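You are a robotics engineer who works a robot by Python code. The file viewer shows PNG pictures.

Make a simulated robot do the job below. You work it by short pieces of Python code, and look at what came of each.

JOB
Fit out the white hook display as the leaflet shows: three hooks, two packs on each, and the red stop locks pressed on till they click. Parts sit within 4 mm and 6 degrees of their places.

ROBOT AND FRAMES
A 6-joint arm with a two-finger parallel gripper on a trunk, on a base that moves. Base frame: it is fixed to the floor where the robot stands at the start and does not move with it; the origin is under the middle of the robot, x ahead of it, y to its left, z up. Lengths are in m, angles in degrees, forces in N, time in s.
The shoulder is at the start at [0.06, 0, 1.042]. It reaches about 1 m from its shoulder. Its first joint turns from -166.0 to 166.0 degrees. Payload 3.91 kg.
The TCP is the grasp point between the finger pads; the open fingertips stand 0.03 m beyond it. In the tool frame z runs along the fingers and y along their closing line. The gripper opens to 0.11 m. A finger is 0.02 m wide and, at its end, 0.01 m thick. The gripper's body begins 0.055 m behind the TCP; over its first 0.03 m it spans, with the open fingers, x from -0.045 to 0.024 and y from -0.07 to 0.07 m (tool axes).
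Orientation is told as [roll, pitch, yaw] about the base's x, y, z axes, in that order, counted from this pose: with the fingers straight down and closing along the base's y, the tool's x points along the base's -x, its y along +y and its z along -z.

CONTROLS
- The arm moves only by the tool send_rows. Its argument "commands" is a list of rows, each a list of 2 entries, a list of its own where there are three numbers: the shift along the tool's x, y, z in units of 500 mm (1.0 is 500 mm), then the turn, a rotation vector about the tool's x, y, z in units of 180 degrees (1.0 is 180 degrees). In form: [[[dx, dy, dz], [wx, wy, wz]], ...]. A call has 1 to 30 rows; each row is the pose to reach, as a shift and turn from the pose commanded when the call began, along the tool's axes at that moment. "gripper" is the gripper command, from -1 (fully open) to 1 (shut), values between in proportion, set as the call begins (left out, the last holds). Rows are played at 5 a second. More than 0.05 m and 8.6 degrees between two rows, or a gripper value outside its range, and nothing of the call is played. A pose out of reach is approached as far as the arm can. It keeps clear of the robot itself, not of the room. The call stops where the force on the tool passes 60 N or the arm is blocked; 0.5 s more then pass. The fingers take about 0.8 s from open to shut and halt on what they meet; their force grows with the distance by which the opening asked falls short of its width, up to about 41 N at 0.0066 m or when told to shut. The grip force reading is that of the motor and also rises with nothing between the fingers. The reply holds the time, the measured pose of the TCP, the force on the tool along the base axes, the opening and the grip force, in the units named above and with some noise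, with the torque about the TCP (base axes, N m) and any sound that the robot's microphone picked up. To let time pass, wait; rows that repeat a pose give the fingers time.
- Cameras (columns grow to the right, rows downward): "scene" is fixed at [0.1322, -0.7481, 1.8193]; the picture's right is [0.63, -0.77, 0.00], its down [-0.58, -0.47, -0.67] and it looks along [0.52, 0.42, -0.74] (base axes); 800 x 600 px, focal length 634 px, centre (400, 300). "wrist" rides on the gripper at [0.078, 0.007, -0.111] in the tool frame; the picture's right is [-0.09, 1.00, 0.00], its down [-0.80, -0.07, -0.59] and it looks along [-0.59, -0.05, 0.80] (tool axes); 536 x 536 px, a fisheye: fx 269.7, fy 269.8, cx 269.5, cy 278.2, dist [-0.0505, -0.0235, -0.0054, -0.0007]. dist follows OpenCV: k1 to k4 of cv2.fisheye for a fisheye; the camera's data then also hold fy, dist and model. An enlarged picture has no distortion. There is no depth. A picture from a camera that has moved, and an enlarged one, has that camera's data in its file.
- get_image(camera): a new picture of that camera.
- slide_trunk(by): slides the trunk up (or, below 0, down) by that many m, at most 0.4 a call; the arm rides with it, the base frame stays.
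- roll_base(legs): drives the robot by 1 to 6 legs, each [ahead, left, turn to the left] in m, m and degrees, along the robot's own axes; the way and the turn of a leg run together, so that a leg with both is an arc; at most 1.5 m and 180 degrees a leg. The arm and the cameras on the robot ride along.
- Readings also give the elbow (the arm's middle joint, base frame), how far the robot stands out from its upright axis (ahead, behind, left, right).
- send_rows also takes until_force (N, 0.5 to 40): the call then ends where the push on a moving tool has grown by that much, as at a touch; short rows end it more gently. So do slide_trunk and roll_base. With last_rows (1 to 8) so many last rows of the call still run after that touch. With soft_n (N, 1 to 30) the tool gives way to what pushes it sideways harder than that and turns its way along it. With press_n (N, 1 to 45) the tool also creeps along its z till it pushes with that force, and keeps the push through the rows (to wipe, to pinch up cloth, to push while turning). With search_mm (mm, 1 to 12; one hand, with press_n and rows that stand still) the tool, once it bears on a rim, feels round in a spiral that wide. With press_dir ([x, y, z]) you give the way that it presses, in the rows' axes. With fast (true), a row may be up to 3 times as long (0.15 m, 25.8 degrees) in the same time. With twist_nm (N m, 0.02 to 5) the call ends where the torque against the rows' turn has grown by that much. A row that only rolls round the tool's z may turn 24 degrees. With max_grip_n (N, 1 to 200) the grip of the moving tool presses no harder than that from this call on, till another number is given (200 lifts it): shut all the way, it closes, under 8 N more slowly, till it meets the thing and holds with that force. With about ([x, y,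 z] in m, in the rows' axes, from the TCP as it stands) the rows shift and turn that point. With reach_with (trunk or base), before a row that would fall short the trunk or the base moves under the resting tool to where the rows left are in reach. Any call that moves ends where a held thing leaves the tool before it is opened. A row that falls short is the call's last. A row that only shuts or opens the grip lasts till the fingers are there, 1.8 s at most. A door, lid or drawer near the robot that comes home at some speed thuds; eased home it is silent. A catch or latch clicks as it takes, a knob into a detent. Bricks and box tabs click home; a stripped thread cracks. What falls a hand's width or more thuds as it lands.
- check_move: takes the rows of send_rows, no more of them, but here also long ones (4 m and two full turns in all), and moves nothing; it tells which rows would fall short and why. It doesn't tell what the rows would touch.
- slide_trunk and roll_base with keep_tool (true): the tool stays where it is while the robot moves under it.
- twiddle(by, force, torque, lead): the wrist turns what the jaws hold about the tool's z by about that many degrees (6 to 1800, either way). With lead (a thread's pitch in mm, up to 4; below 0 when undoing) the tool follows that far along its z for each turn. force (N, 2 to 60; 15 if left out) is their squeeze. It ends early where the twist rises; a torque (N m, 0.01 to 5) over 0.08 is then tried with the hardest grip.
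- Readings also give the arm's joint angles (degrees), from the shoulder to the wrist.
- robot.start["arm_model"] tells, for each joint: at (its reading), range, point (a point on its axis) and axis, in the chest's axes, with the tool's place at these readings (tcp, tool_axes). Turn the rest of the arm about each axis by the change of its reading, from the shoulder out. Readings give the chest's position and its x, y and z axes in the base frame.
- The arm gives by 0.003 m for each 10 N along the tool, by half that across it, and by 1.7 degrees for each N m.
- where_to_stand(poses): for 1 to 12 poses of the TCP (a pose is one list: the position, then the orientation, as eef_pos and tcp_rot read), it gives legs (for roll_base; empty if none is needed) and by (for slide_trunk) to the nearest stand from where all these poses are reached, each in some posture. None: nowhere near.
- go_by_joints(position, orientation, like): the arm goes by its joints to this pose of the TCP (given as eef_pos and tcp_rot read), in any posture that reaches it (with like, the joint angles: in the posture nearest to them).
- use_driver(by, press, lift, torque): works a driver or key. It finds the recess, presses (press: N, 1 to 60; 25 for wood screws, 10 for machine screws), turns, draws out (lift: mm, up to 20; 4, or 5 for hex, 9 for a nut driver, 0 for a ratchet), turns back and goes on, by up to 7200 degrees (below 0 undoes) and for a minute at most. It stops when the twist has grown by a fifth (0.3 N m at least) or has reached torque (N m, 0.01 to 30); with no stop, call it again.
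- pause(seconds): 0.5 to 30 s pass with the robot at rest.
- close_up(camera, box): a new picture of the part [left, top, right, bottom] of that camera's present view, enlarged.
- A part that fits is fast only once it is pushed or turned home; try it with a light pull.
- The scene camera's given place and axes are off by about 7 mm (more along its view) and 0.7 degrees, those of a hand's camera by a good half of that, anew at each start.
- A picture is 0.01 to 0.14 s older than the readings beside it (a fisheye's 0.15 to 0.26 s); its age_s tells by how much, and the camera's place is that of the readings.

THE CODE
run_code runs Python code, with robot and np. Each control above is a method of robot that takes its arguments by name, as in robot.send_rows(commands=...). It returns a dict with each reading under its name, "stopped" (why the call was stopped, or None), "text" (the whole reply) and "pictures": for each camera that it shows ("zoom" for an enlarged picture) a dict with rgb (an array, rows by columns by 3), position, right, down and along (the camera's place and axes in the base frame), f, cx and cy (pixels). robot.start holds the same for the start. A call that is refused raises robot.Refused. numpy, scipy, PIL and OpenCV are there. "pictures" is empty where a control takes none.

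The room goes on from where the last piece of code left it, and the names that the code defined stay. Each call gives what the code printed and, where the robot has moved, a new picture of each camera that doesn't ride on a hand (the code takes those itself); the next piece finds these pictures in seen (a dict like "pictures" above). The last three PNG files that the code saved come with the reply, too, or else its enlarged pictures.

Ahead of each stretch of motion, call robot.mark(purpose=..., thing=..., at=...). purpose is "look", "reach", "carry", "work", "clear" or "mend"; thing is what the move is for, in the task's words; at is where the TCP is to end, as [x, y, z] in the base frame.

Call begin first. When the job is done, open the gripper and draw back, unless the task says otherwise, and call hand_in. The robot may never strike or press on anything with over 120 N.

Request:
begin()

```text
The code runs in /workdir/runs/start0.
time: 0.0
eef_pos: [0.244, 0.273, 1.2017]
tcp_rot: [-0.1, 0.0, 0.1]
ft_force: [0.7, -0.1, 0.5]
ft_torque: [0.0, 0.0, 0.02]
opening: 0.11
finger_force: 0.1
joint angles: [-67.5, 1.9, 0.0, 90.7, 0.0, 87.3, 67.5]
elbow: [0.0467, -0.0344, 1.474]
trunk travel left (down, up): [-0.457, 0.083]
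robot x, y, heading: [0.0003, -0.0025, -0.0]
stands out: [0.29, 0.28, 0.343, 0.28]
chest position: [-0.0003, 0.0001, 1.0409]
chest axes: [[1.0, 0.0, 0.0002], [0.0, 1.0, -0.0005], [-0.0002, 0.0005, 1.0]]
at 0 s; pictures: scene
```

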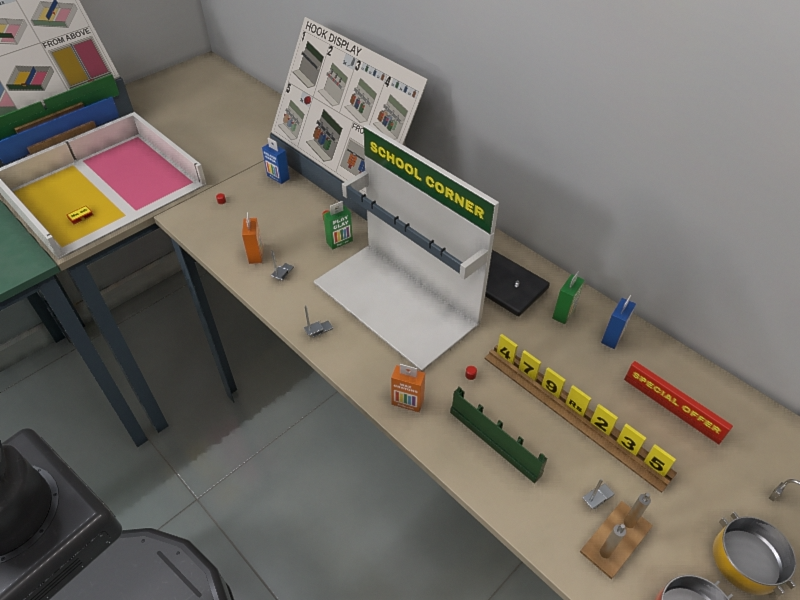

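```python
print(robot.start.keys())
print(robot.start['text'] if 'text' in robot.start else '')
print(robot.start['arm_model'])
from PIL import Image
def cu(cam, box, name=None):
    r = robot.close_up(camera=cam, box=box)
    p = r['pictures']['zoom']
    if name: Image.fromarray(p['rgb']).save(name)
    return p
p1=cu('scene',[260,10,440,190],'a.png')
print({k:v for k,v in p1.items() if k!='rgb'}, p1['rgb'].shape)
p2=cu('scene',[300,120,520,380],'b.png')
r=robot.get_image(camera='wrist')
w=r['pictures']['wrist']
Image.fromarray(w['rgb']).save('c.png')
print({k:v for k,v in w.items() if k!='rgb'})
```

```text
dict_keys(['stopped', 'text', 'time', 'eef_pos', 'tcp_rot', 'ft_force', 'ft_torque', 'opening', 'finger_force', 'joint angles', 'elbow', 'trunk travel left (down, up)', 'robot x, y, heading', 'stands out', 'chest position', 'chest axes', 'pictures', 'arm_model'])
time: 0.0
eef_pos: [0.244, 0.273, 1.2017]
tcp_rot: [-0.1, 0.0, 0.1]
ft_force: [0.7, -0.1, 0.5]
ft_torque: [0.0, 0.0, 0.02]
opening: 0.11
finger_force: 0.1
joint angles: [-67.5, 1.9, 0.0, 90.7, 0.0, 87.3, 67.5]
elbow: [0.0467, -0.0344, 1.474]
trunk travel left (down, up): [-0.457, 0.083]
robot x, y, heading: [0.0003, -0.0025, -0.0]
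stands out: [0.29, 0.28, 0.343, 0.28]
chest position: [-0.0003, 0.0001, 1.0409]
chest axes: [[1.0, 0.0, 0.0002], [0.0, 1.0, -0.0005], [-0.0002, 0.0005, 1.0]]
{'at': [-67.47, 1.94, 0.0, 90.75, 0.0, 87.32, 67.47], 'range': [[-164.0, 164.0], [-84.0, 118.0], [0.0, 0.0], [2.0, 152.0], [-164.0, 164.0], [-115.0, 115.0], [-172.0, 172.0]], 'point': [[0.0602, -0.0005, -0.1799], [0.0602, -0.0006, 0.0001], [0.0619, 0.0034, 0.129], [0.0467, -0.0335, 0.4315], [0.0899, 0.0706, 0.3762], [0.2437, 0.2716, 0.3648], [0.2437, 0.2716, 0.2948]], 'axis': [[-0.0002, 0.0005, -1.0], [-0.9237, 0.3832, 0.0004], [0.0, 0.0, 0.0], [-0.9237, 0.3832, 0.0004], [0.3828, 0.9227, -0.0465], [-0.9237, 0.3832, 0.0003], [-0.0001, 0.0004, -1.0]], 'slides': [False, False, False, False, False, False, False], 'tcp': [0.2437, 0.2717, 0.1598], 'tool_axes': [[-1.0, 0.0, 0.0001], [0.0, 1.0, 0.0004], [-0.0001, 0.0004, -1.0]]}
{'position': array([ 0.1322, -0.7481,  1.8193]), 'right': array([ 0.6323, -0.7747,  0.    ]), 'down': array([-0.5754, -0.4696, -0.6696]), 'along': array([ 0.5187,  0.4234, -0.7427]), 'f': 2112.0, 'cx': 566.7, 'cy': 966.7, 'age_s': 0.096} (600, 800, 3)
{'position': array([0.1651, 0.2811, 1.3122]), 'right': array([ 8.720e-02,  9.962e-01, -6.000e-04]), 'down': array([ 0.8004, -0.0697,  0.5953]), 'along': array([ 0.593 , -0.0524, -0.8035]), 'f': 269.7, 'cx': 269.5, 'cy': 278.2, 'fy': 269.8, 'dist': array([-0.0505, -0.0235, -0.0054, -0.0007]), 'model': 'fisheye', 'age_s': 0.197}
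at 0 s; pictures: a.png, b.png, c.png
```

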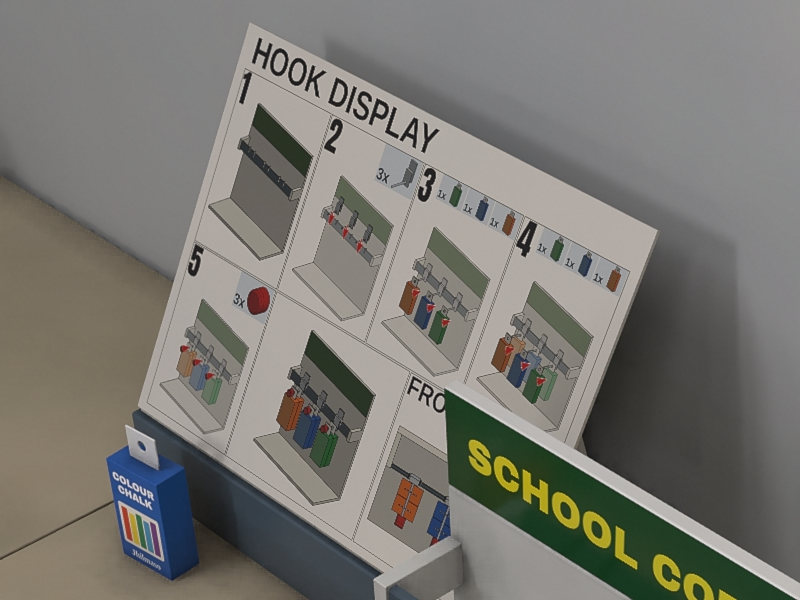

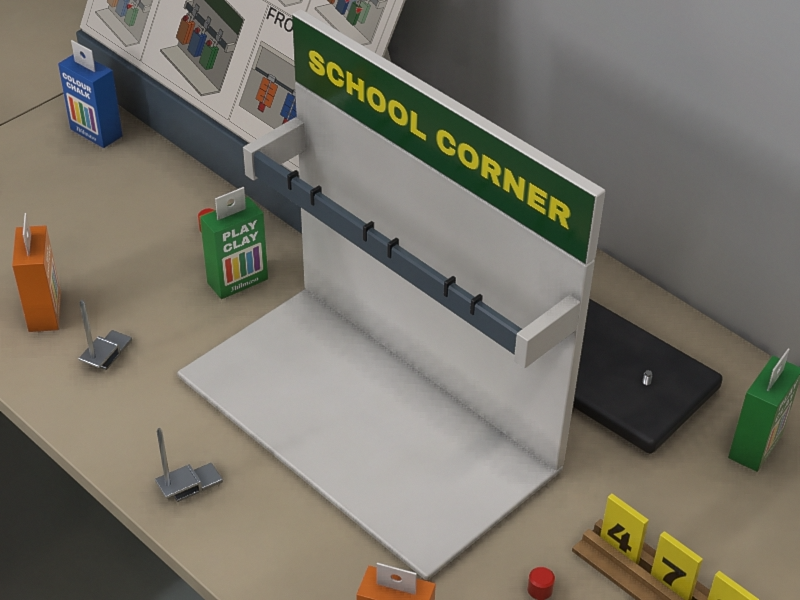

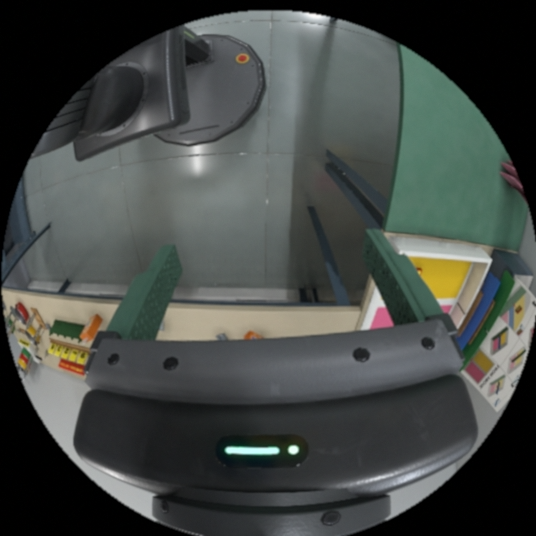

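```python
p=cu('scene',[315,40,375,110],'a.png')
p=cu('scene',[335,55,425,145],'b.png')
p=cu('scene',[275,85,375,185],'c.png')
```

```text
at 0 s; pictures: a.png, b.png, c.png
```

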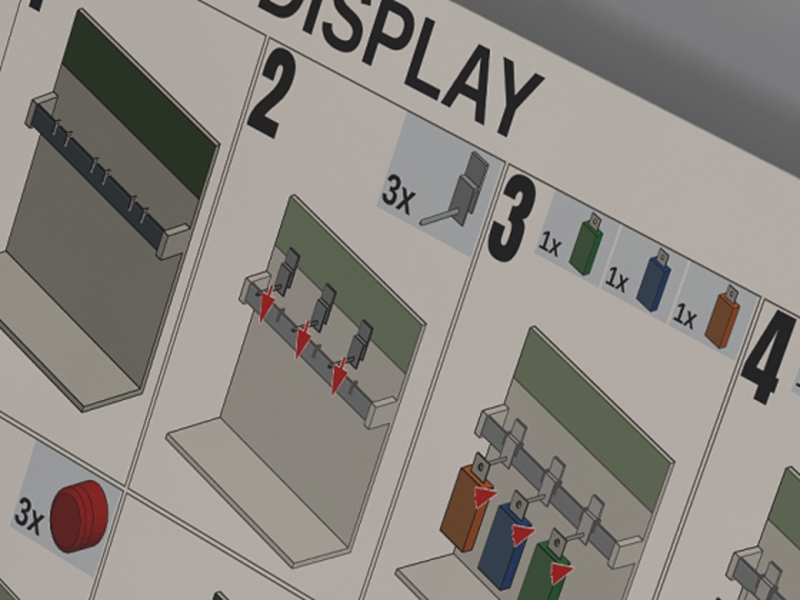

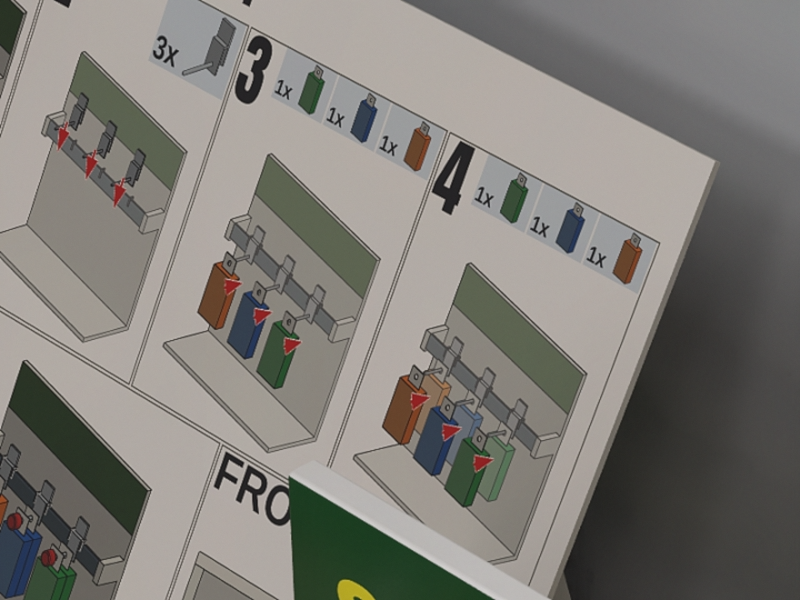

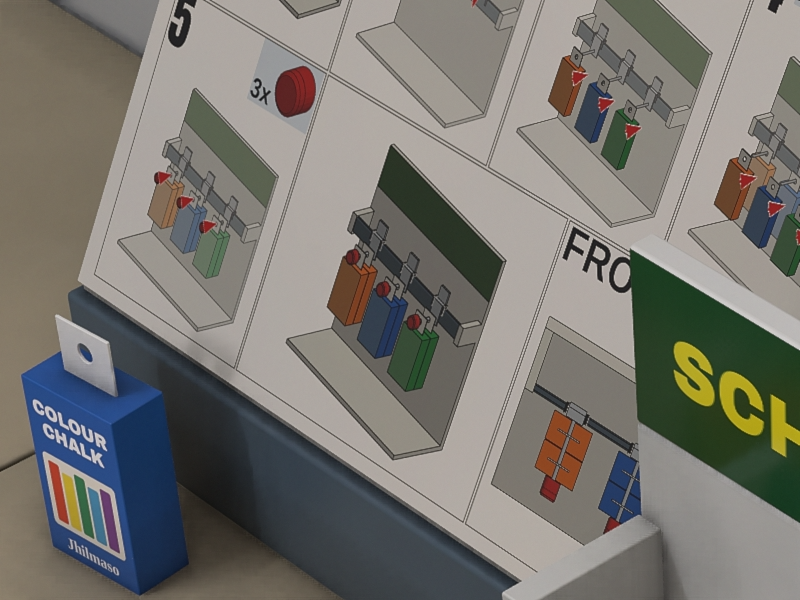

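```python
h1=cu('scene',[260,245,305,290],'a.png')
h2=cu('scene',[295,300,340,345],'b.png')
h3=cu('scene',[575,470,625,520],'c.png')
```

```text
at 0 s; pictures: a.png, b.png, c.png
```

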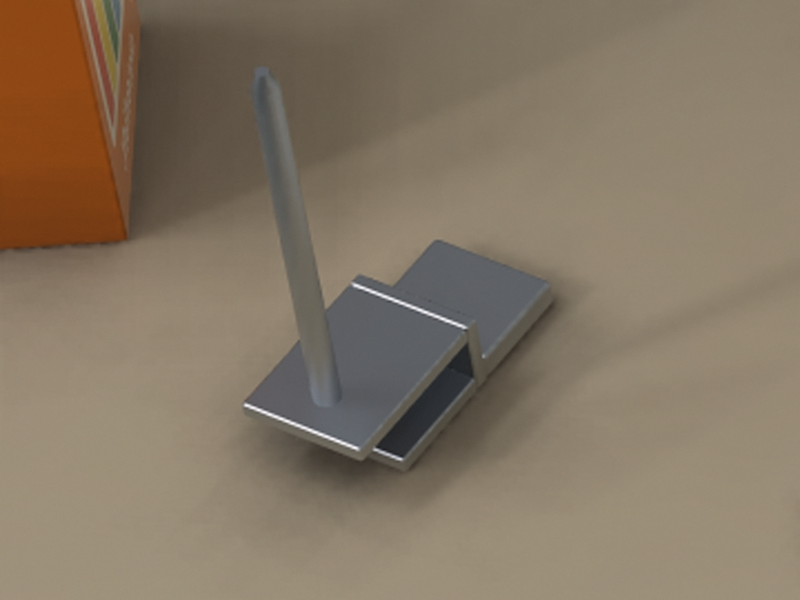

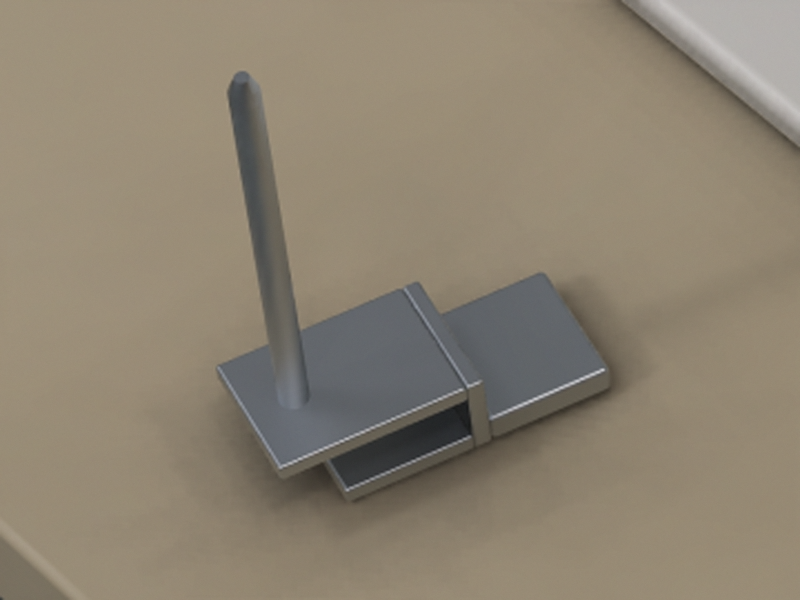

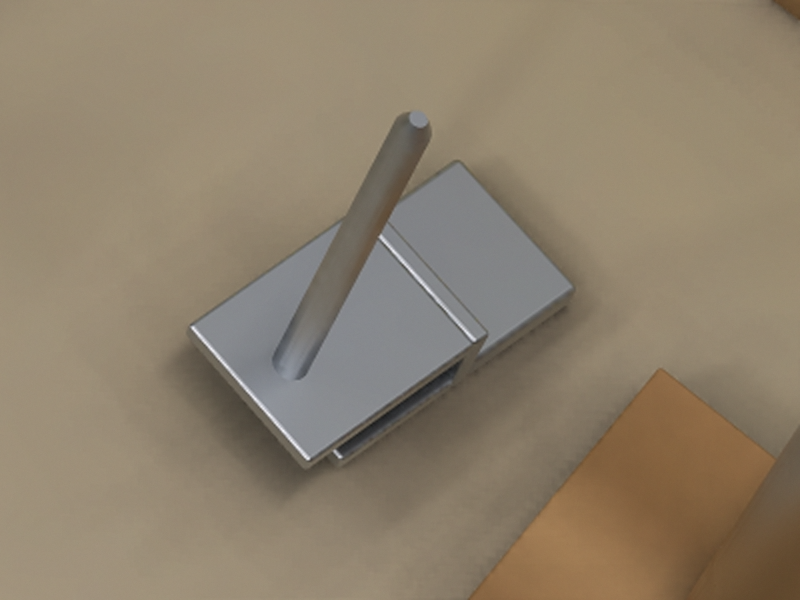

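```python
l1=cu('scene',[205,185,237,213],'a.png')
l2=cu('scene',[455,358,487,386],'b.png')
l3=cu('scene',[312,195,362,255],'c.png')
```

```text
at 0 s; pictures: a.png, b.png, c.png
```

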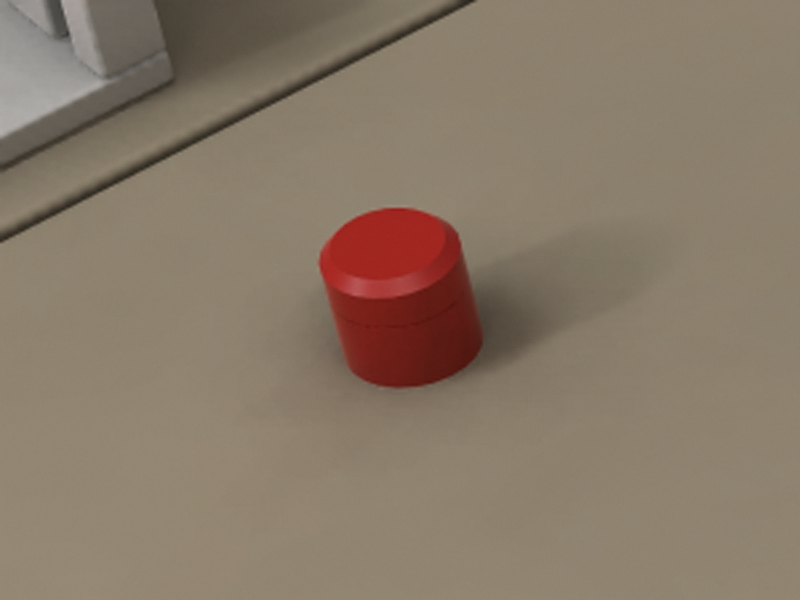

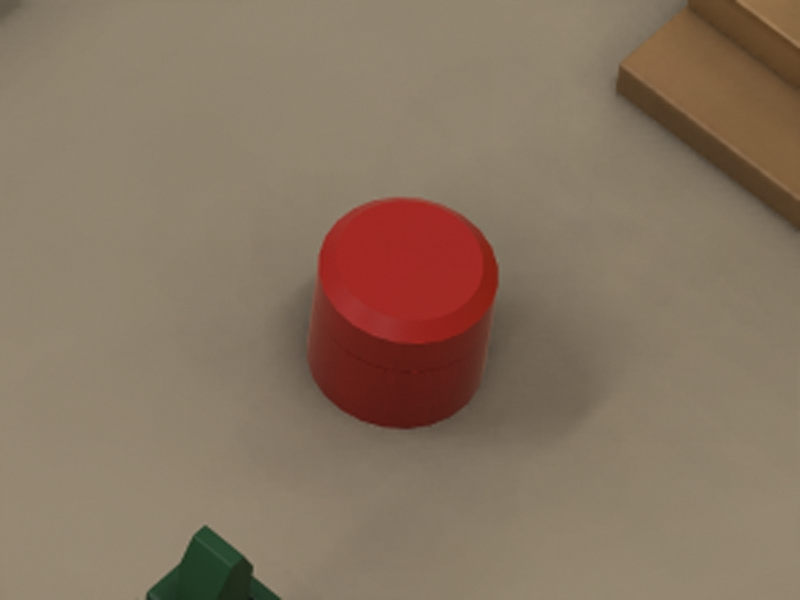

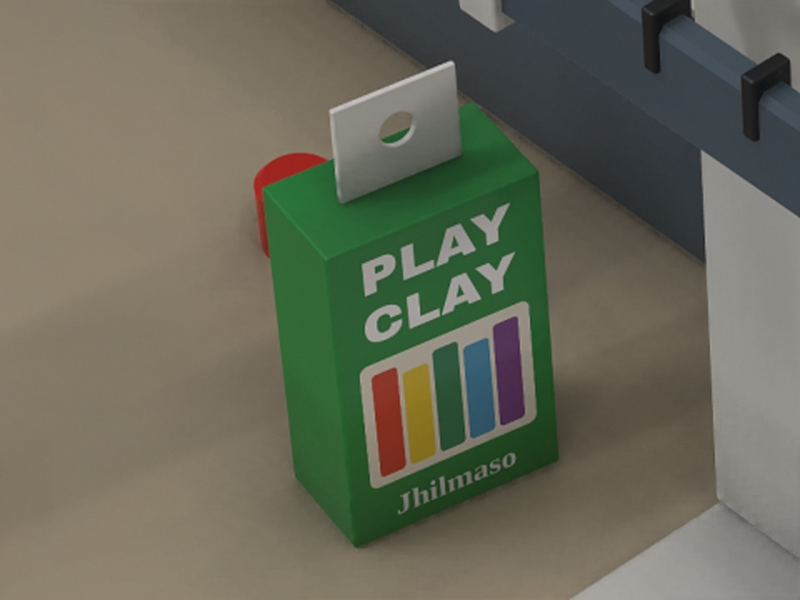

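```python
r1=cu('scene',[335,165,415,235],'a.png')
r2=cu('scene',[415,220,500,290],'b.png')
r3=cu('scene',[335,135,375,180],'c.png')
```

```text
at 0 s; pictures: a.png, b.png, c.png
```

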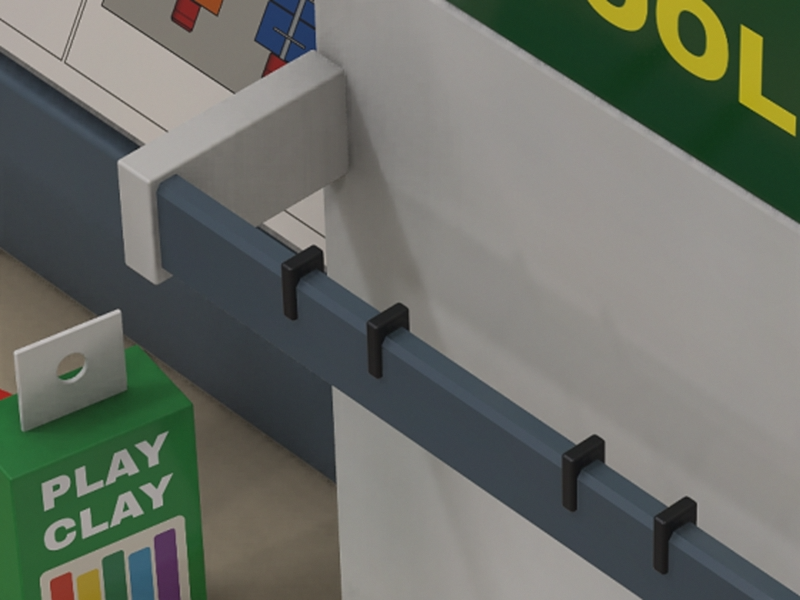

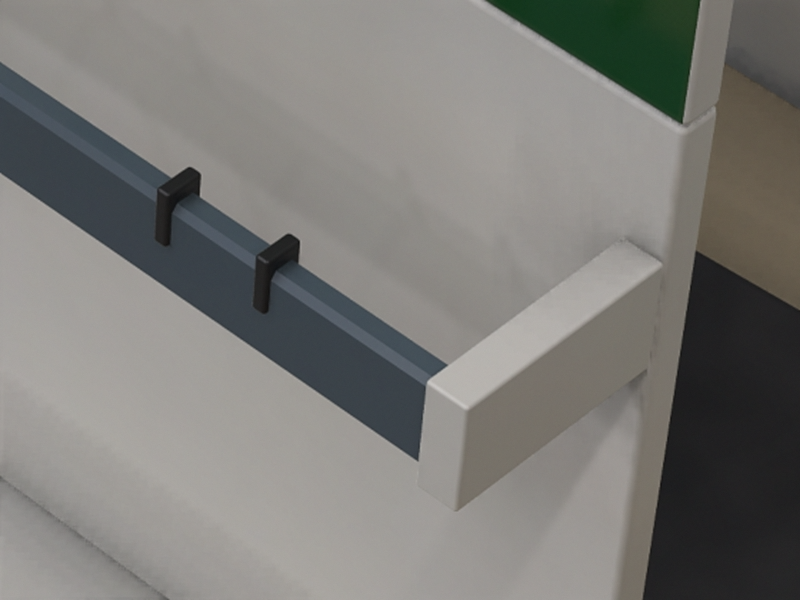

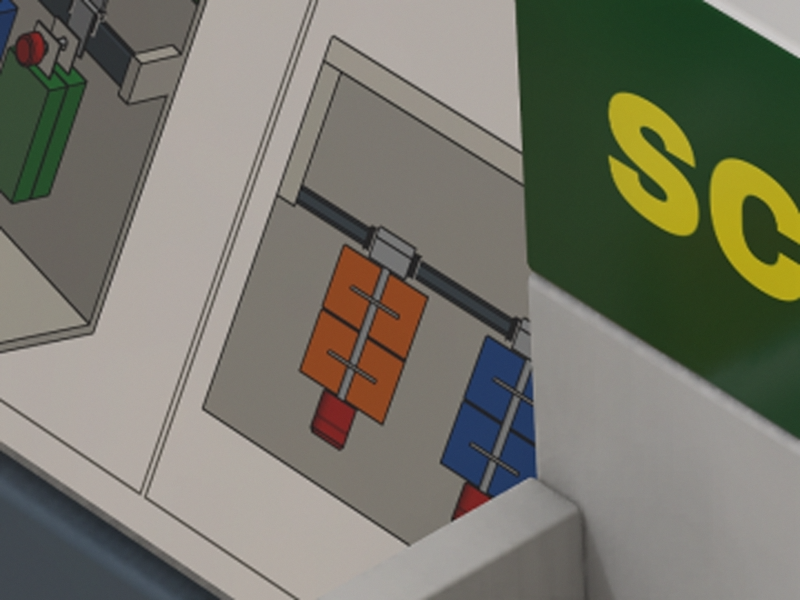

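```python
w1=cu('wrist',[30,290,130,380],'a.png')
w2=cu('wrist',[150,280,290,360],'b.png')
w3=cu('wrist',[340,220,500,350],'c.png')
print({k:v for k,v in w1.items() if k!='rgb'})
```

```text
{'position': array([0.1651, 0.2811, 1.3122]), 'right': array([ 8.720e-02,  9.962e-01, -6.000e-04]), 'down': array([ 0.8004, -0.0697,  0.5953]), 'along': array([ 0.593 , -0.0524, -0.8035]), 'f': 487.8, 'cx': 819.0, 'cy': 81.7, 'age_s': 0.197}
at 0 s; pictures: a.png, b.png, c.png
```

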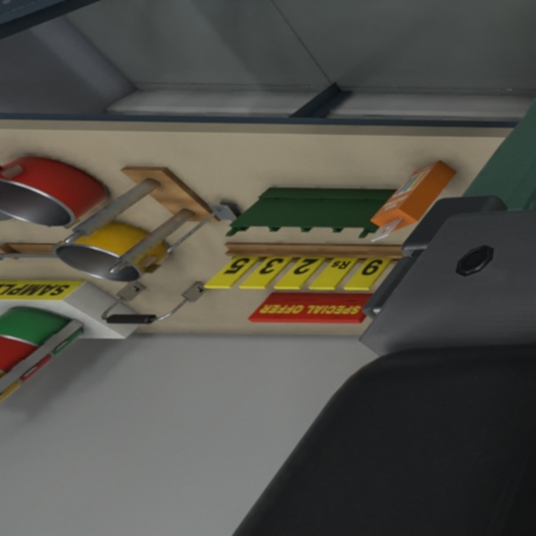

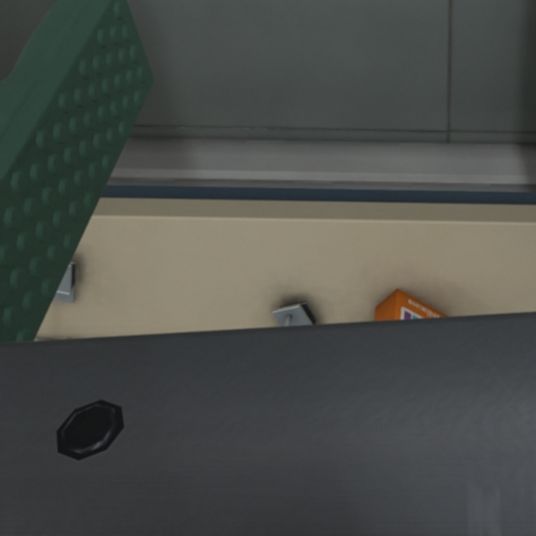

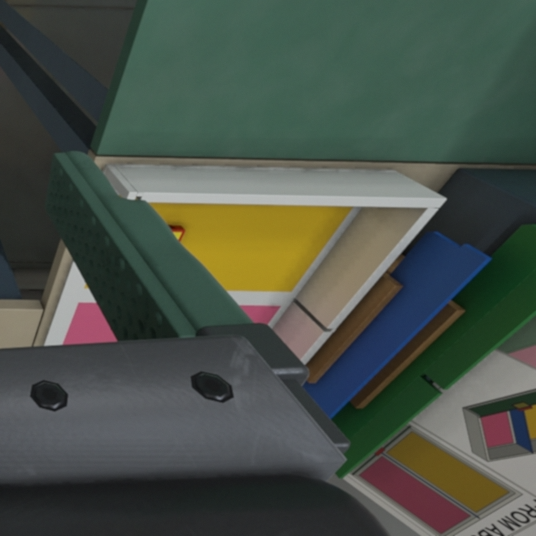

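```python
import cv2
from scipy.spatial.transform import Rotation as Rot
np.set_printoptions(precision=4, suppress=True)
def ray(p,u,v):
    if p.get('model')=='fisheye':
        K=np.array([[p['f'],0,p['cx']],[0,p['fy'],p['cy']],[0,0,1]])
        x,y=cv2.fisheye.undistortPoints(np.array([[[u,v]]],float),K,np.array(p['dist'],float))[0,0]
    else:
        x=(u-p['cx'])/p['f']; y=(v-p['cy'])/p.get('fy',p['f'])
    d=np.array(p['right'])*x+np.array(p['down'])*y+np.array(p['along'])
    return np.array(p['position'],float), d/np.linalg.norm(d)
def onz(p,u,v,z):
    o,d=ray(p,u,v); return o+d*(z-o[2])/d[2]
def proj(p,X):
    X=np.array(X,float)-p['position']
    c=np.array([X@p['right'],X@p['down'],X@p['along']])
    if p.get('model')=='fisheye':
        r=np.hypot(c[0],c[1]); th=np.arctan2(r,c[2]); k=p['dist']
        td=th*(1+k[0]*th**2+k[1]*th**4+k[2]*th**6+k[3]*th**8)
        return np.array([p['cx']+p['f']*td*c[0]/r, p['cy']+p['fy']*td*c[1]/r])
    return np.array([p['cx']+p['f']*c[0]/c[2],p['cy']+p.get('fy',p['f'])*c[1]/c[2]])
def tri(obs):
    A=np.zeros((3,3));b=np.zeros(3);rs=[]
    for p,u,v in obs:
        o,d=ray(p,u,v);M=np.eye(3)-np.outer(d,d);A+=M;b+=M@o;rs.append((o,M))
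    X=np.linalg.solve(A,b)
    return X,[round(float(np.linalg.norm(M@(X-o))),4) for o,M in rs]
o1=cu('scene',[225,205,285,270],'a.png')
o2=cu('scene',[380,358,440,418],'b.png')
g2=cu('scene',[545,262,645,355],'c.png')
print(tri([(h1,244,405),(w2,301,303)]))
print(tri([(h1,360,450),(w2,272,312)]))
```

```text
(array([0.7172, 0.1006, 0.8085]), [0.0035, 0.0035])
(array([0.7214, 0.0763, 0.8114]), [0.0043, 0.0043])
at 0 s; pictures: a.png, b.png, c.png
```

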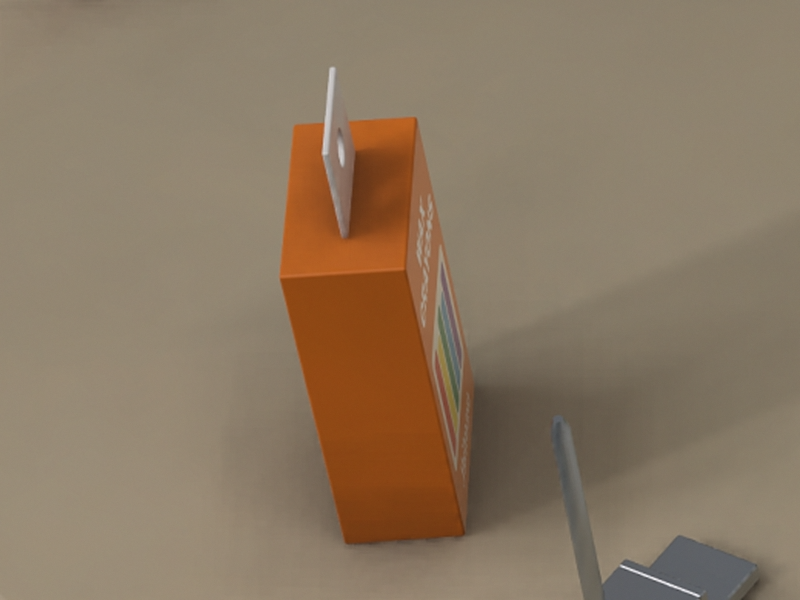

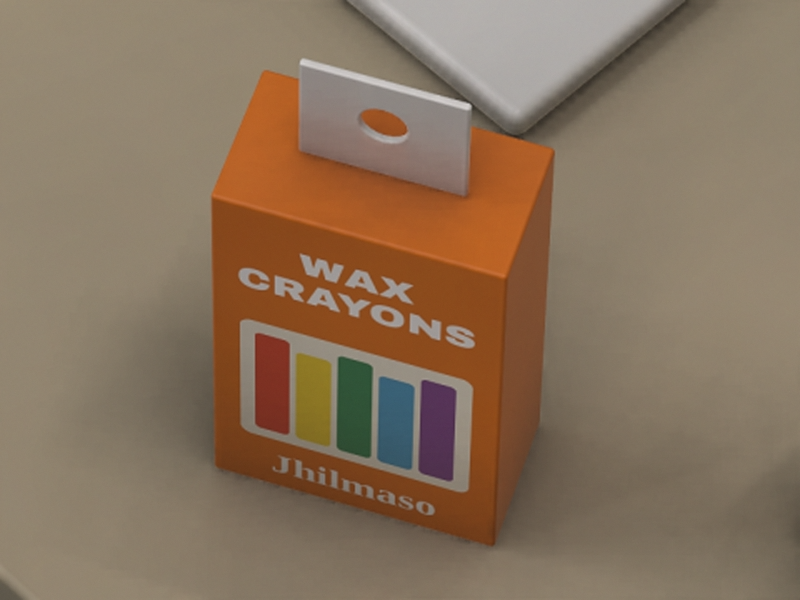

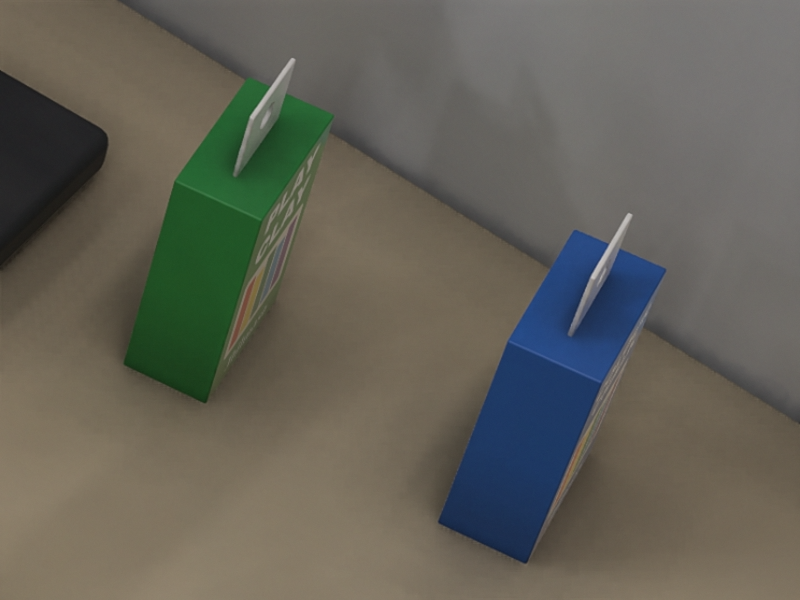

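```python
print(tri([(o1,345,543),(w2,398,289)]))
print(tri([(o1,464,536),(w2,375,308)]))
print(tri([(o2,217,466),(w1,440,160)]))
S=robot.get_image(camera='scene')['pictures']['scene']
ZT=0.79
for n,(u,v) in dict(edgeL=(154,218),edgeM=(400,430),edgeR=(570,598),dispFL=(314,283),dispFR=(422,369),dispBR=(479,323),dispBL=(369,245),wall1=(560,262),wall2=(790,410),wallc=(210,53),lock1=(221,201),lock2=(470,375),lock3=(327,218),hook1=(283,272),hook2=(319,330),hook3=(597,497),leafL=(272,157),leafR=(366,217),gr1=(452,412),gr2=(535,482),wood=(583,552),wood2=(615,578),wood3=(652,527),wood4=(620,502),num1=(485,358),num2=(662,491),blk1=(517,316),blk2=(549,287),grtab=(58,268),gt2=(0,297)).items():
    print(n,onz(S,u,v,ZT))
```

```text
(array([0.7191, 0.1778, 0.7965]), [0.0046, 0.0046])
(array([0.7391, 0.1561, 0.7973]), [0.0047, 0.0047])
(array([ 0.6318, -0.3218,  0.8017]), [0.0039, 0.0039])
edgeL [0.6777 0.4835 0.79  ]
edgeM [ 0.6008 -0.3656  0.79  ]
edgeR [ 0.5387 -0.7533  0.79  ]
dispFL [0.7689 0.0205 0.79  ]
dispFR [ 0.7354 -0.3123  0.79  ]
dispBR [ 0.906  -0.3324  0.79  ]
dispBL [0.9407 0.0068 0.79  ]
wall1 [ 1.1766 -0.3731  0.79  ]
wall2 [ 1.1005 -0.9098  0.79  ]
wallc [1.3148 1.0443 0.79  ]
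lock1 [0.8258 0.4063 0.79  ]
lock2 [ 0.7839 -0.3947  0.79  ]
lock3 [0.9486 0.1516 0.79  ]
hook1 [0.7491 0.0995 0.79  ]
hook2 [ 0.678  -0.0833  0.79  ]
hook3 [ 0.7128 -0.7086  0.79  ]
leafL [1.0384 0.4453 0.79  ]
leafR [1.0125 0.0793 0.79  ]
gr1 [ 0.6927 -0.4172  0.79  ]
gr2 [ 0.6695 -0.6122  0.79  ]
wood [ 0.6142 -0.735   0.79  ]
wood2 [ 0.6097 -0.7933  0.79  ]
wood3 [ 0.723  -0.8036  0.79  ]
wood4 [ 0.7294 -0.743   0.79  ]
num1 [ 0.8374 -0.3941  0.79  ]
num2 [ 0.7933 -0.7901  0.79  ]
blk1 [ 0.9736 -0.3843  0.79  ]
blk2 [ 1.0912 -0.3939  0.79  ]
grtab [0.432  0.5083 0.79  ]
gt2 [0.3023 0.525  0.79  ]
at 0 s; pictures: none, as the robot has not moved
```

```python
d1=cu('scene',[400,290,500,375],'a.png')
d2=cu('scene',[305,230,395,300],'b.png')
d3=cu('scene',[440,185,520,250],'c.png')
```

```text
at 0 s; pictures: a.png, b.png, c.png
```

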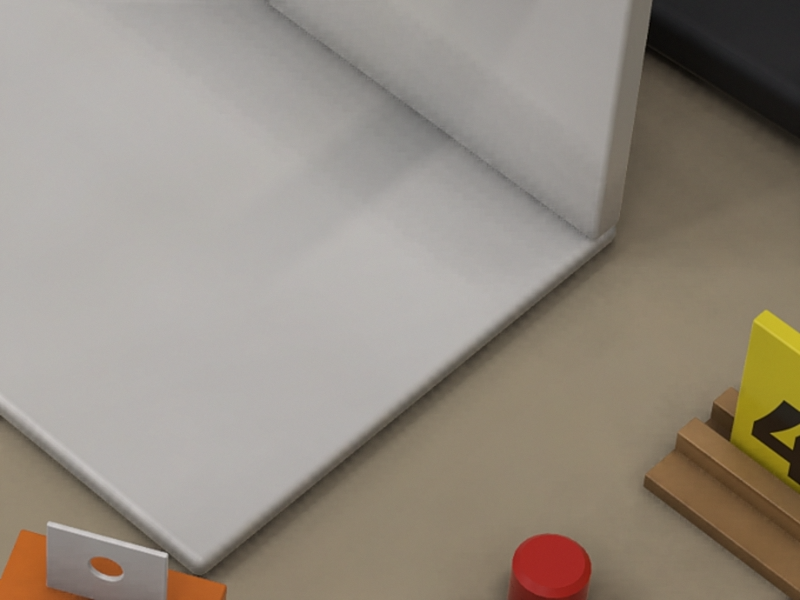

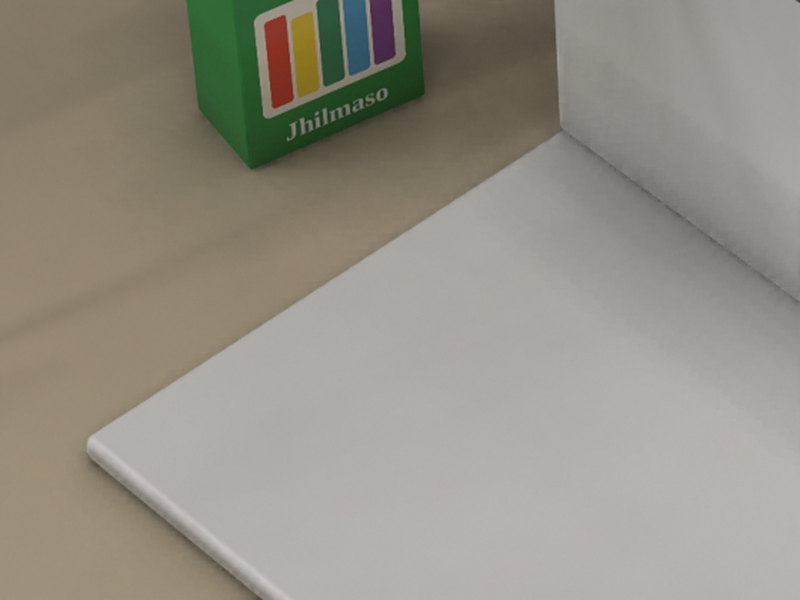

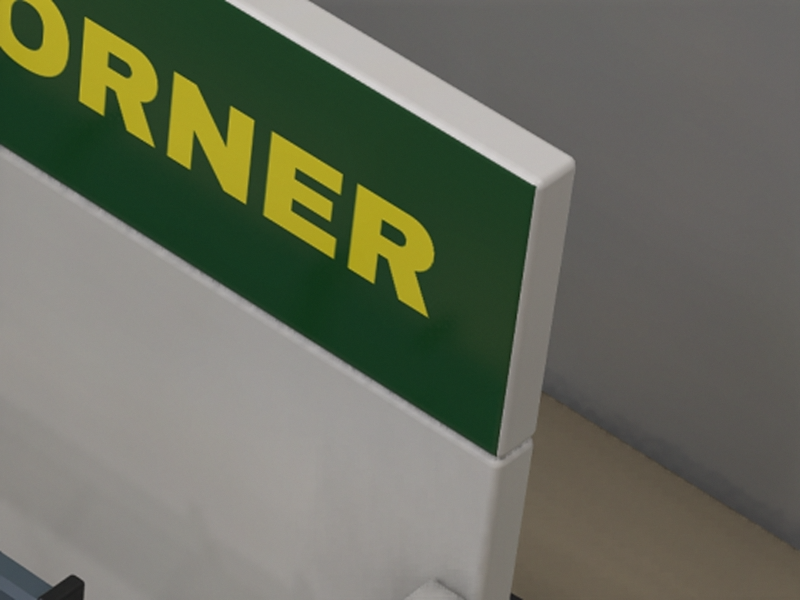

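```python
ZT=0.80
def onplane(p,u,v,P0,n):
    o,d=ray(p,u,v); n=np.array(n,float); return o+d*((np.array(P0)-o)@n)/(d@n)
def above(p,u,v,P):
    o,d=ray(p,u,v); t=((P[:2]-o[:2])@d[:2])/(d[:2]@d[:2]); X=o+t*d; return X
FR=onz(d1,201,566,ZT+.006);FL=onz(d2,87,439,ZT+.006);BR=onz(d1,596,240,ZT+.006);BL=onz(d2,561,129,ZT+.006)
print(FR,FL,BR,BL,np.linalg.norm(FR-FL),np.linalg.norm(BR-BL),np.linalg.norm(BR-FR))
ey=(BL-BR)/np.linalg.norm(BL-BR); ex=np.cross(ey,[0,0,1]); print(ex,np.degrees(np.arctan2(ex[1],ex[0])), np.degrees(np.arctan2(*(BR-FR)[1::-1])))
def loc(X): return np.array([(X-BR)@ex,(X-BR)@ey,X[2]-ZT])
print('top',loc(onplane(d3,537,187,BR,ex)))
for n,uv in dict(brk_back_top=(662,264),brk_front_top=(467,410),brk_front_bot=(457,512)).items(): print(n,loc(onplane(r2,*uv,BR,ey)), loc(onplane(r2,*uv,BR,ex)))
zb=onplane(r2,662,264,BR,ex)[2]
print(loc(onz(r2,467,410,zb)),loc(onz(r2,427,380,zb)))
for p,uv in [(r2,(256,256)),(r2,(291,234)),(r2,(300,239)),(r2,(157,190)),(r2,(191,167)),(r2,(200,173)),(r1,(688,497)),(r1,(596,435)),(r1,(400,303)),(r1,(314,245))]: print(loc(onz(p,*uv,zb)))
# packs
for nm,p,bot,top in [('o2',o2,[(217,466),(494,545),(540,424)],[(212,196),(506,277),(554,150),(264,70)]),('g1',l3,[(295,479),(357,547),(559,460)],[(264,187),(328,260),(539,171),(472,102)]),('o1',o1,[(345,543),(464,536)],[(281,276),(405,269),(416,118),(294,126)]),('g2',g2,[(124,365),(206,403)],[(176,181),(261,219),(334,116),(249,79)]),('b2',g2,[(439,522),(528,563)],[(509,341),(600,381),(666,270),(576,230)])]:
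    B=[onz(p,*b,ZT) for b in bot]; hs=[above(p,*t,b)[2] for t,b in zip(top,B)]
    T=np.array([onz(p,*t,np.mean(hs)) for t in top])
    print(nm,np.array(hs)-ZT,T.mean(0),[(round(np.linalg.norm(T[i]-T[i-1]),4),round(np.degrees(np.arctan2(*(T[i]-T[i-1])[1::-1])),1)) for i in range(4)])
```

```text
[ 0.7236 -0.3205  0.806 ] [0.7622 0.0132 0.806 ] [ 0.8901 -0.3384  0.806 ] [ 0.9277 -0.0047  0.806 ] 0.33594933268243526 0.33585887489148497 0.16755039049970502
[ 0.9937 -0.1117  0.    ] -6.4135054646941505 -6.144610802378379
top [-0.     -0.0005  0.323 ]
brk_back_top [-0.0003  0.      0.2157] [-0.      0.0002  0.2154]
brk_front_top [-0.0629  0.      0.2154] [-0.     0.048  0.137]
brk_front_bot [-0.0625  0.      0.1844] [0.     0.0477 0.1035]
[-0.0629 -0.      0.2154] [-0.0623  0.0118  0.2154]
[-0.0604  0.0627  0.2154]
[-0.05    0.0622  0.2154]
[-0.0497  0.0597  0.2154]
[-0.0606  0.092   0.2154]
[-0.05    0.0919  0.2154]
[-0.05    0.0892  0.2154]
[-0.0498  0.157   0.2154]
[-0.0498  0.1866  0.2154]
[-0.0496  0.252   0.2154]
[-0.0495  0.2818  0.2154]
o2 [0.088  0.0879 0.0889] [ 0.6516 -0.3434  0.8883] [(np.float64(0.0291), np.float64(-159.1)), (np.float64(0.0548), np.float64(-69.2)), (np.float64(0.0288), np.float64(20.6)), (np.float64(0.055), np.float64(110.5))]
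g1 [0.0892 0.0878 0.0884] [0.8975 0.0598 0.8885] [(np.float64(0.0541), np.float64(162.7)), (np.float64(0.0298), np.float64(-107.7)), (np.float64(0.0547), np.float64(-16.9)), (np.float64(0.0294), np.float64(73.5))]
o1 [0.0884 0.0885] [0.742  0.179  0.8884] [(np.float64(0.0543), np.float64(-134.6)), (np.float64(0.029), np.float64(-45.9)), (np.float64(0.0547), np.float64(45.1)), (np.float64(0.0293), np.float64(135.0))]
g2 [0.0885 0.0885] [ 1.0346 -0.4618  0.8885] [(np.float64(0.054), np.float64(-175.5)), (np.float64(0.0284), np.float64(-85.0)), (np.float64(0.0539), np.float64(4.0)), (np.float64(0.0289), np.float64(94.9))]
b2 [0.088  0.0881] [ 1.0406 -0.5717  0.888 ] [(np.float64(0.0545), np.float64(-175.1)), (np.float64(0.0283), np.float64(-84.4)), (np.float64(0.0539), np.float64(4.5)), (np.float64(0.0288), np.float64(94.3))]
at 0 s; pictures: none, as the robot has not moved
```

```python
# hook 2 measure
A=onz(h2,350,502,ZT);B=onz(h2,610,385,ZT);C=onz(h2,492,441,ZT);C2=onz(h2,476,448,ZT)
a=(C-A)/np.linalg.norm(C-A); n=np.cross([0,0,1],a)
print(A,B,C,np.degrees(np.arctan2(a[1],a[0])))
def hl(X): return 1000*np.array([(X-A)@a,(X-A)@n,X[2]-ZT])
for nm,uv in dict(backtop=(348,491),tabend_bot=(610,385),tabend_top=(607,369),webbot=(492,441),webbot2=(476,448),webtop=(482,380),webtop2=(467,386),fronttop=(279,467),frontbot=(282,480),frontin=(468,400),backin=(472,435)).items():
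    print(nm,hl(onplane(h2,*uv,A,n)))
zf=onplane(h2,279,467,A,n)[2]
for nm,uv in dict(f1=(217,367),f2=(417,282),pin=(293,397)).items(): print(nm,hl(onz(h2,*uv,zf)))
Pb=onz(h2,293,397,zf)
print('tip',hl(onplane(h2,241,77,Pb,n)), hl(above(h2,241,77,Pb)))
for p,c1,c2,c3,c4,pb,pt in [(h1,(243,404),(361,451),(476,321),(358,275),(326,396),(262,72)),(h2,(217,367),(279,467),(482,380),(417,282),(293,397),(241,77)),(h3,(187,328),(309,460),(488,334),(362,199),(290,365),(418,119))]:
    Q=np.array([onz(p,*c,zf) for c in (c1,c2,c3,c4)]); Pb=onz(p,*pb,zf)
    a_=(Q[2]-Q[1]);a_/=np.linalg.norm(a_);n_=np.cross([0,0,1],a_)
    T=onplane(p,*pt,Pb,n_);T2=above(p,*pt,Pb)
    print(Pb,np.degrees(np.arctan2(a_[1],a_[0])),np.degrees(np.arctan2(*(Q[0]-Q[1])[1::-1]))-90,np.linalg.norm(Q[0]-Q[1]),np.linalg.norm(Q[2]-Q[1]),(T-Pb)@a_,T[2]-zf,T2-Pb)
print('pin dia',33/h2['f']*np.linalg.norm(onz(h2,270,250,0.85)-h2['position']))
print('lock dia',181/l2['f']*((onz(l2,408,270,0.815)-l2['position'])@l2['along']))
b1=cu('scene',[250,130,305,190],'a.png')
p=cu('scene',[338,50,360,72],'b.png')
```

```text
[ 0.6512 -0.0955  0.8   ] [ 0.6936 -0.1106  0.8   ] [ 0.6738 -0.1041  0.8   ] -20.756016024332105
backtop [-0.0349  0.      2.7295]
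tabend_bot [44.5968 -0.      1.2372]
tabend_top [44.4281  0.      5.2533]
webbot [24.1725 -0.      0.    ]
webbot2 [21.4309  0.     -0.0294]
webtop [23.9441 -0.     15.0156]
webtop2 [21.4087 -0.     15.107 ]
fronttop [-10.2208  -0.      14.9306]
frontbot [-10.0995   0.      11.6957]
frontin [21.2485 -0.     11.8128]
backin [21.0864 -0.      3.3754]
f1 [-10.2607  22.84    14.9306]
f2 [23.7047 22.9779 14.9306]
pin [-2.6166 11.5284 14.9306]
tip [-2.3874 11.5284 88.9419] [-2.4077 11.4632 89.0172]
[0.7198 0.0832 0.8149] 12.201432796366618 11.900984653585056 0.02358535545054775 0.033920367943271516 0.0006502952494302943 0.07338042467177575 [ 0.0004 -0.0003  0.0738]
[ 0.6529 -0.0838  0.8149] -20.643391670945277 -20.655696061479205 0.022840082236488007 0.03418845166830105 0.0002293572673998788 0.07401073391721635 [ 0.0002 -0.0001  0.0741]
[ 0.6869 -0.7044  0.8149] -18.305726739278438 -16.305505046023654 0.02309189640883436 0.03382565549426637 0.00039311028318011343 0.07379412651495443 [ 0.     -0.0002  0.0744]
pin dia 0.005019972782374837
lock dia 0.021951035522024164
at 0 s; pictures: a.png, b.png
```

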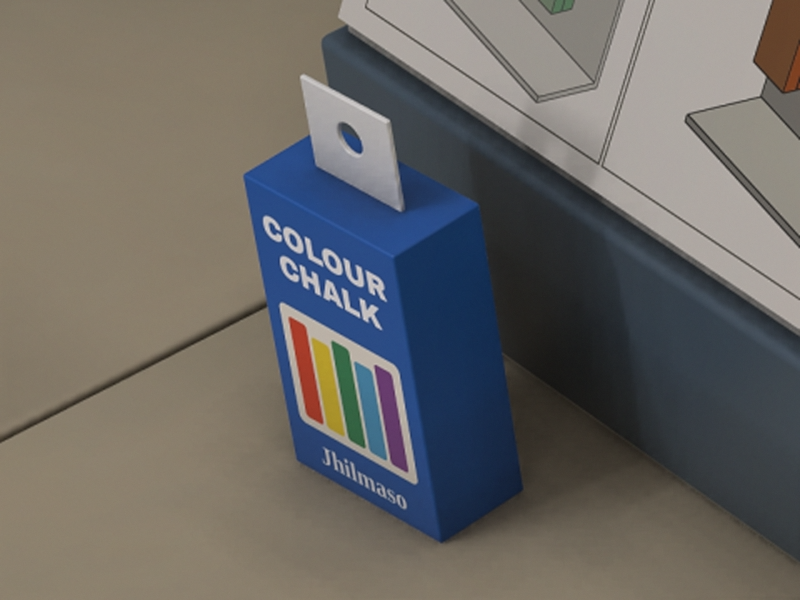

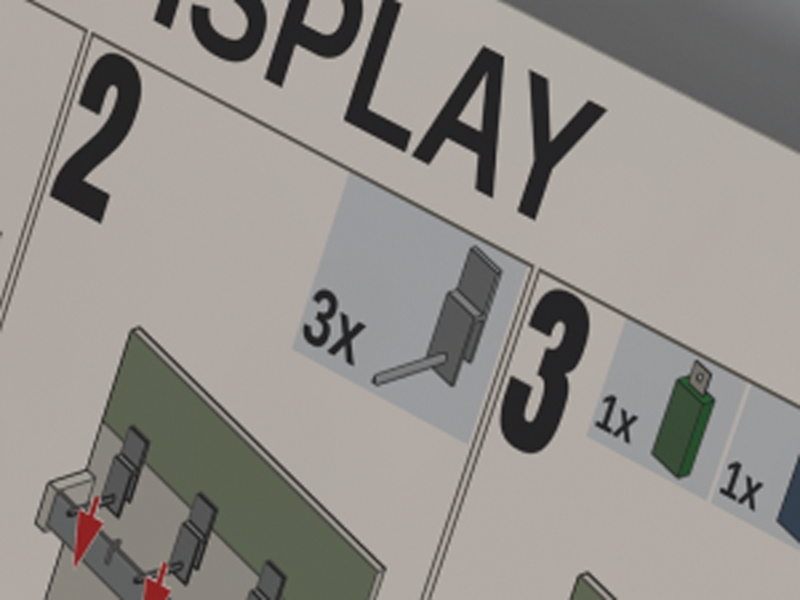

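```python
ws=cu('scene',[570,470,680,585],'a.png')
ch=cu('scene',[0,400,260,600],'b.png')
AM=robot.start['arm_model']
AT=np.array(AM['at']);PT=np.array(AM['point']);AX=np.array(AM['axis']);RG=np.array(AM['range'])
JI=[0,1,3,4,5,6]
def fk(q,full=False):
    R=np.eye(3);t=np.zeros(3);pts=[]
    for i in range(7):
        pts.append(R@PT[i]+t)
        if i==2: continue
        Ri=Rot.from_rotvec(AX[i]/np.linalg.norm(AX[i])*np.radians(q[i]-AT[i])).as_matrix()
        t=t+R@(PT[i]-Ri@PT[i]);R=R@Ri
    P=R@np.array(AM['tcp'])+t;M=R@np.array(AM['tool_axes']).T
    return (P,M,np.array(pts)) if full else (P,M)
R0=np.diag([-1.,1,-1])
def Rrpy(r): return Rot.from_euler('xyz',r,degrees=True).as_matrix()@R0
def rpy(M): return Rot.from_matrix(M@R0.T).as_euler('xyz',degrees=True)
def Rt(yaw,tilt): return Rrpy([0,-tilt,yaw])
from scipy.optimize import least_squares
def ik(P,M,chest,head,q0):
    C=Rot.from_euler('z',head,degrees=True).as_matrix()
    Pl=C.T@(np.array(P)-chest);Ml=C.T@M
    def f(x):
        q=np.zeros(7);q[JI]=x;p,m=fk(q)
        return np.r_[(p-Pl)*5,Rot.from_matrix(m@Ml.T).as_rotvec()]
    s=least_squares(f,np.clip(np.array(q0,float)[JI],RG[JI,0]+.1,RG[JI,1]-.1),bounds=(RG[JI,0],RG[JI,1]),x_scale=30)
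    q=np.zeros(7);q[JI]=s.x;return q,np.linalg.norm(s.fun)
print(Rt(0,90))
for j in [2,30,60,90,120,152]:
    q=AT.copy();q[3]=j;P,M,pts=fk(q,True);print(j,np.linalg.norm(pts[5]-pts[1]),pts[5])
```

```text
[[-0.  0.  1.]
 [ 0.  1.  0.]
 [-1.  0. -0.]]
2 0.7907999962430767 [0.1355 0.0103 0.7872]
30 0.7402826811312528 [0.1961 0.1565 0.7106]
60 0.6384573705719887 [0.2376 0.2567 0.5569]
90 0.49472361181265134 [0.244  0.2724 0.3695]
120 0.32098590588373943 [0.2137 0.1995 0.1987]
152 0.13303754761698125 [0.1501 0.0464 0.0862]
at 0 s; pictures: a.png, b.png
```

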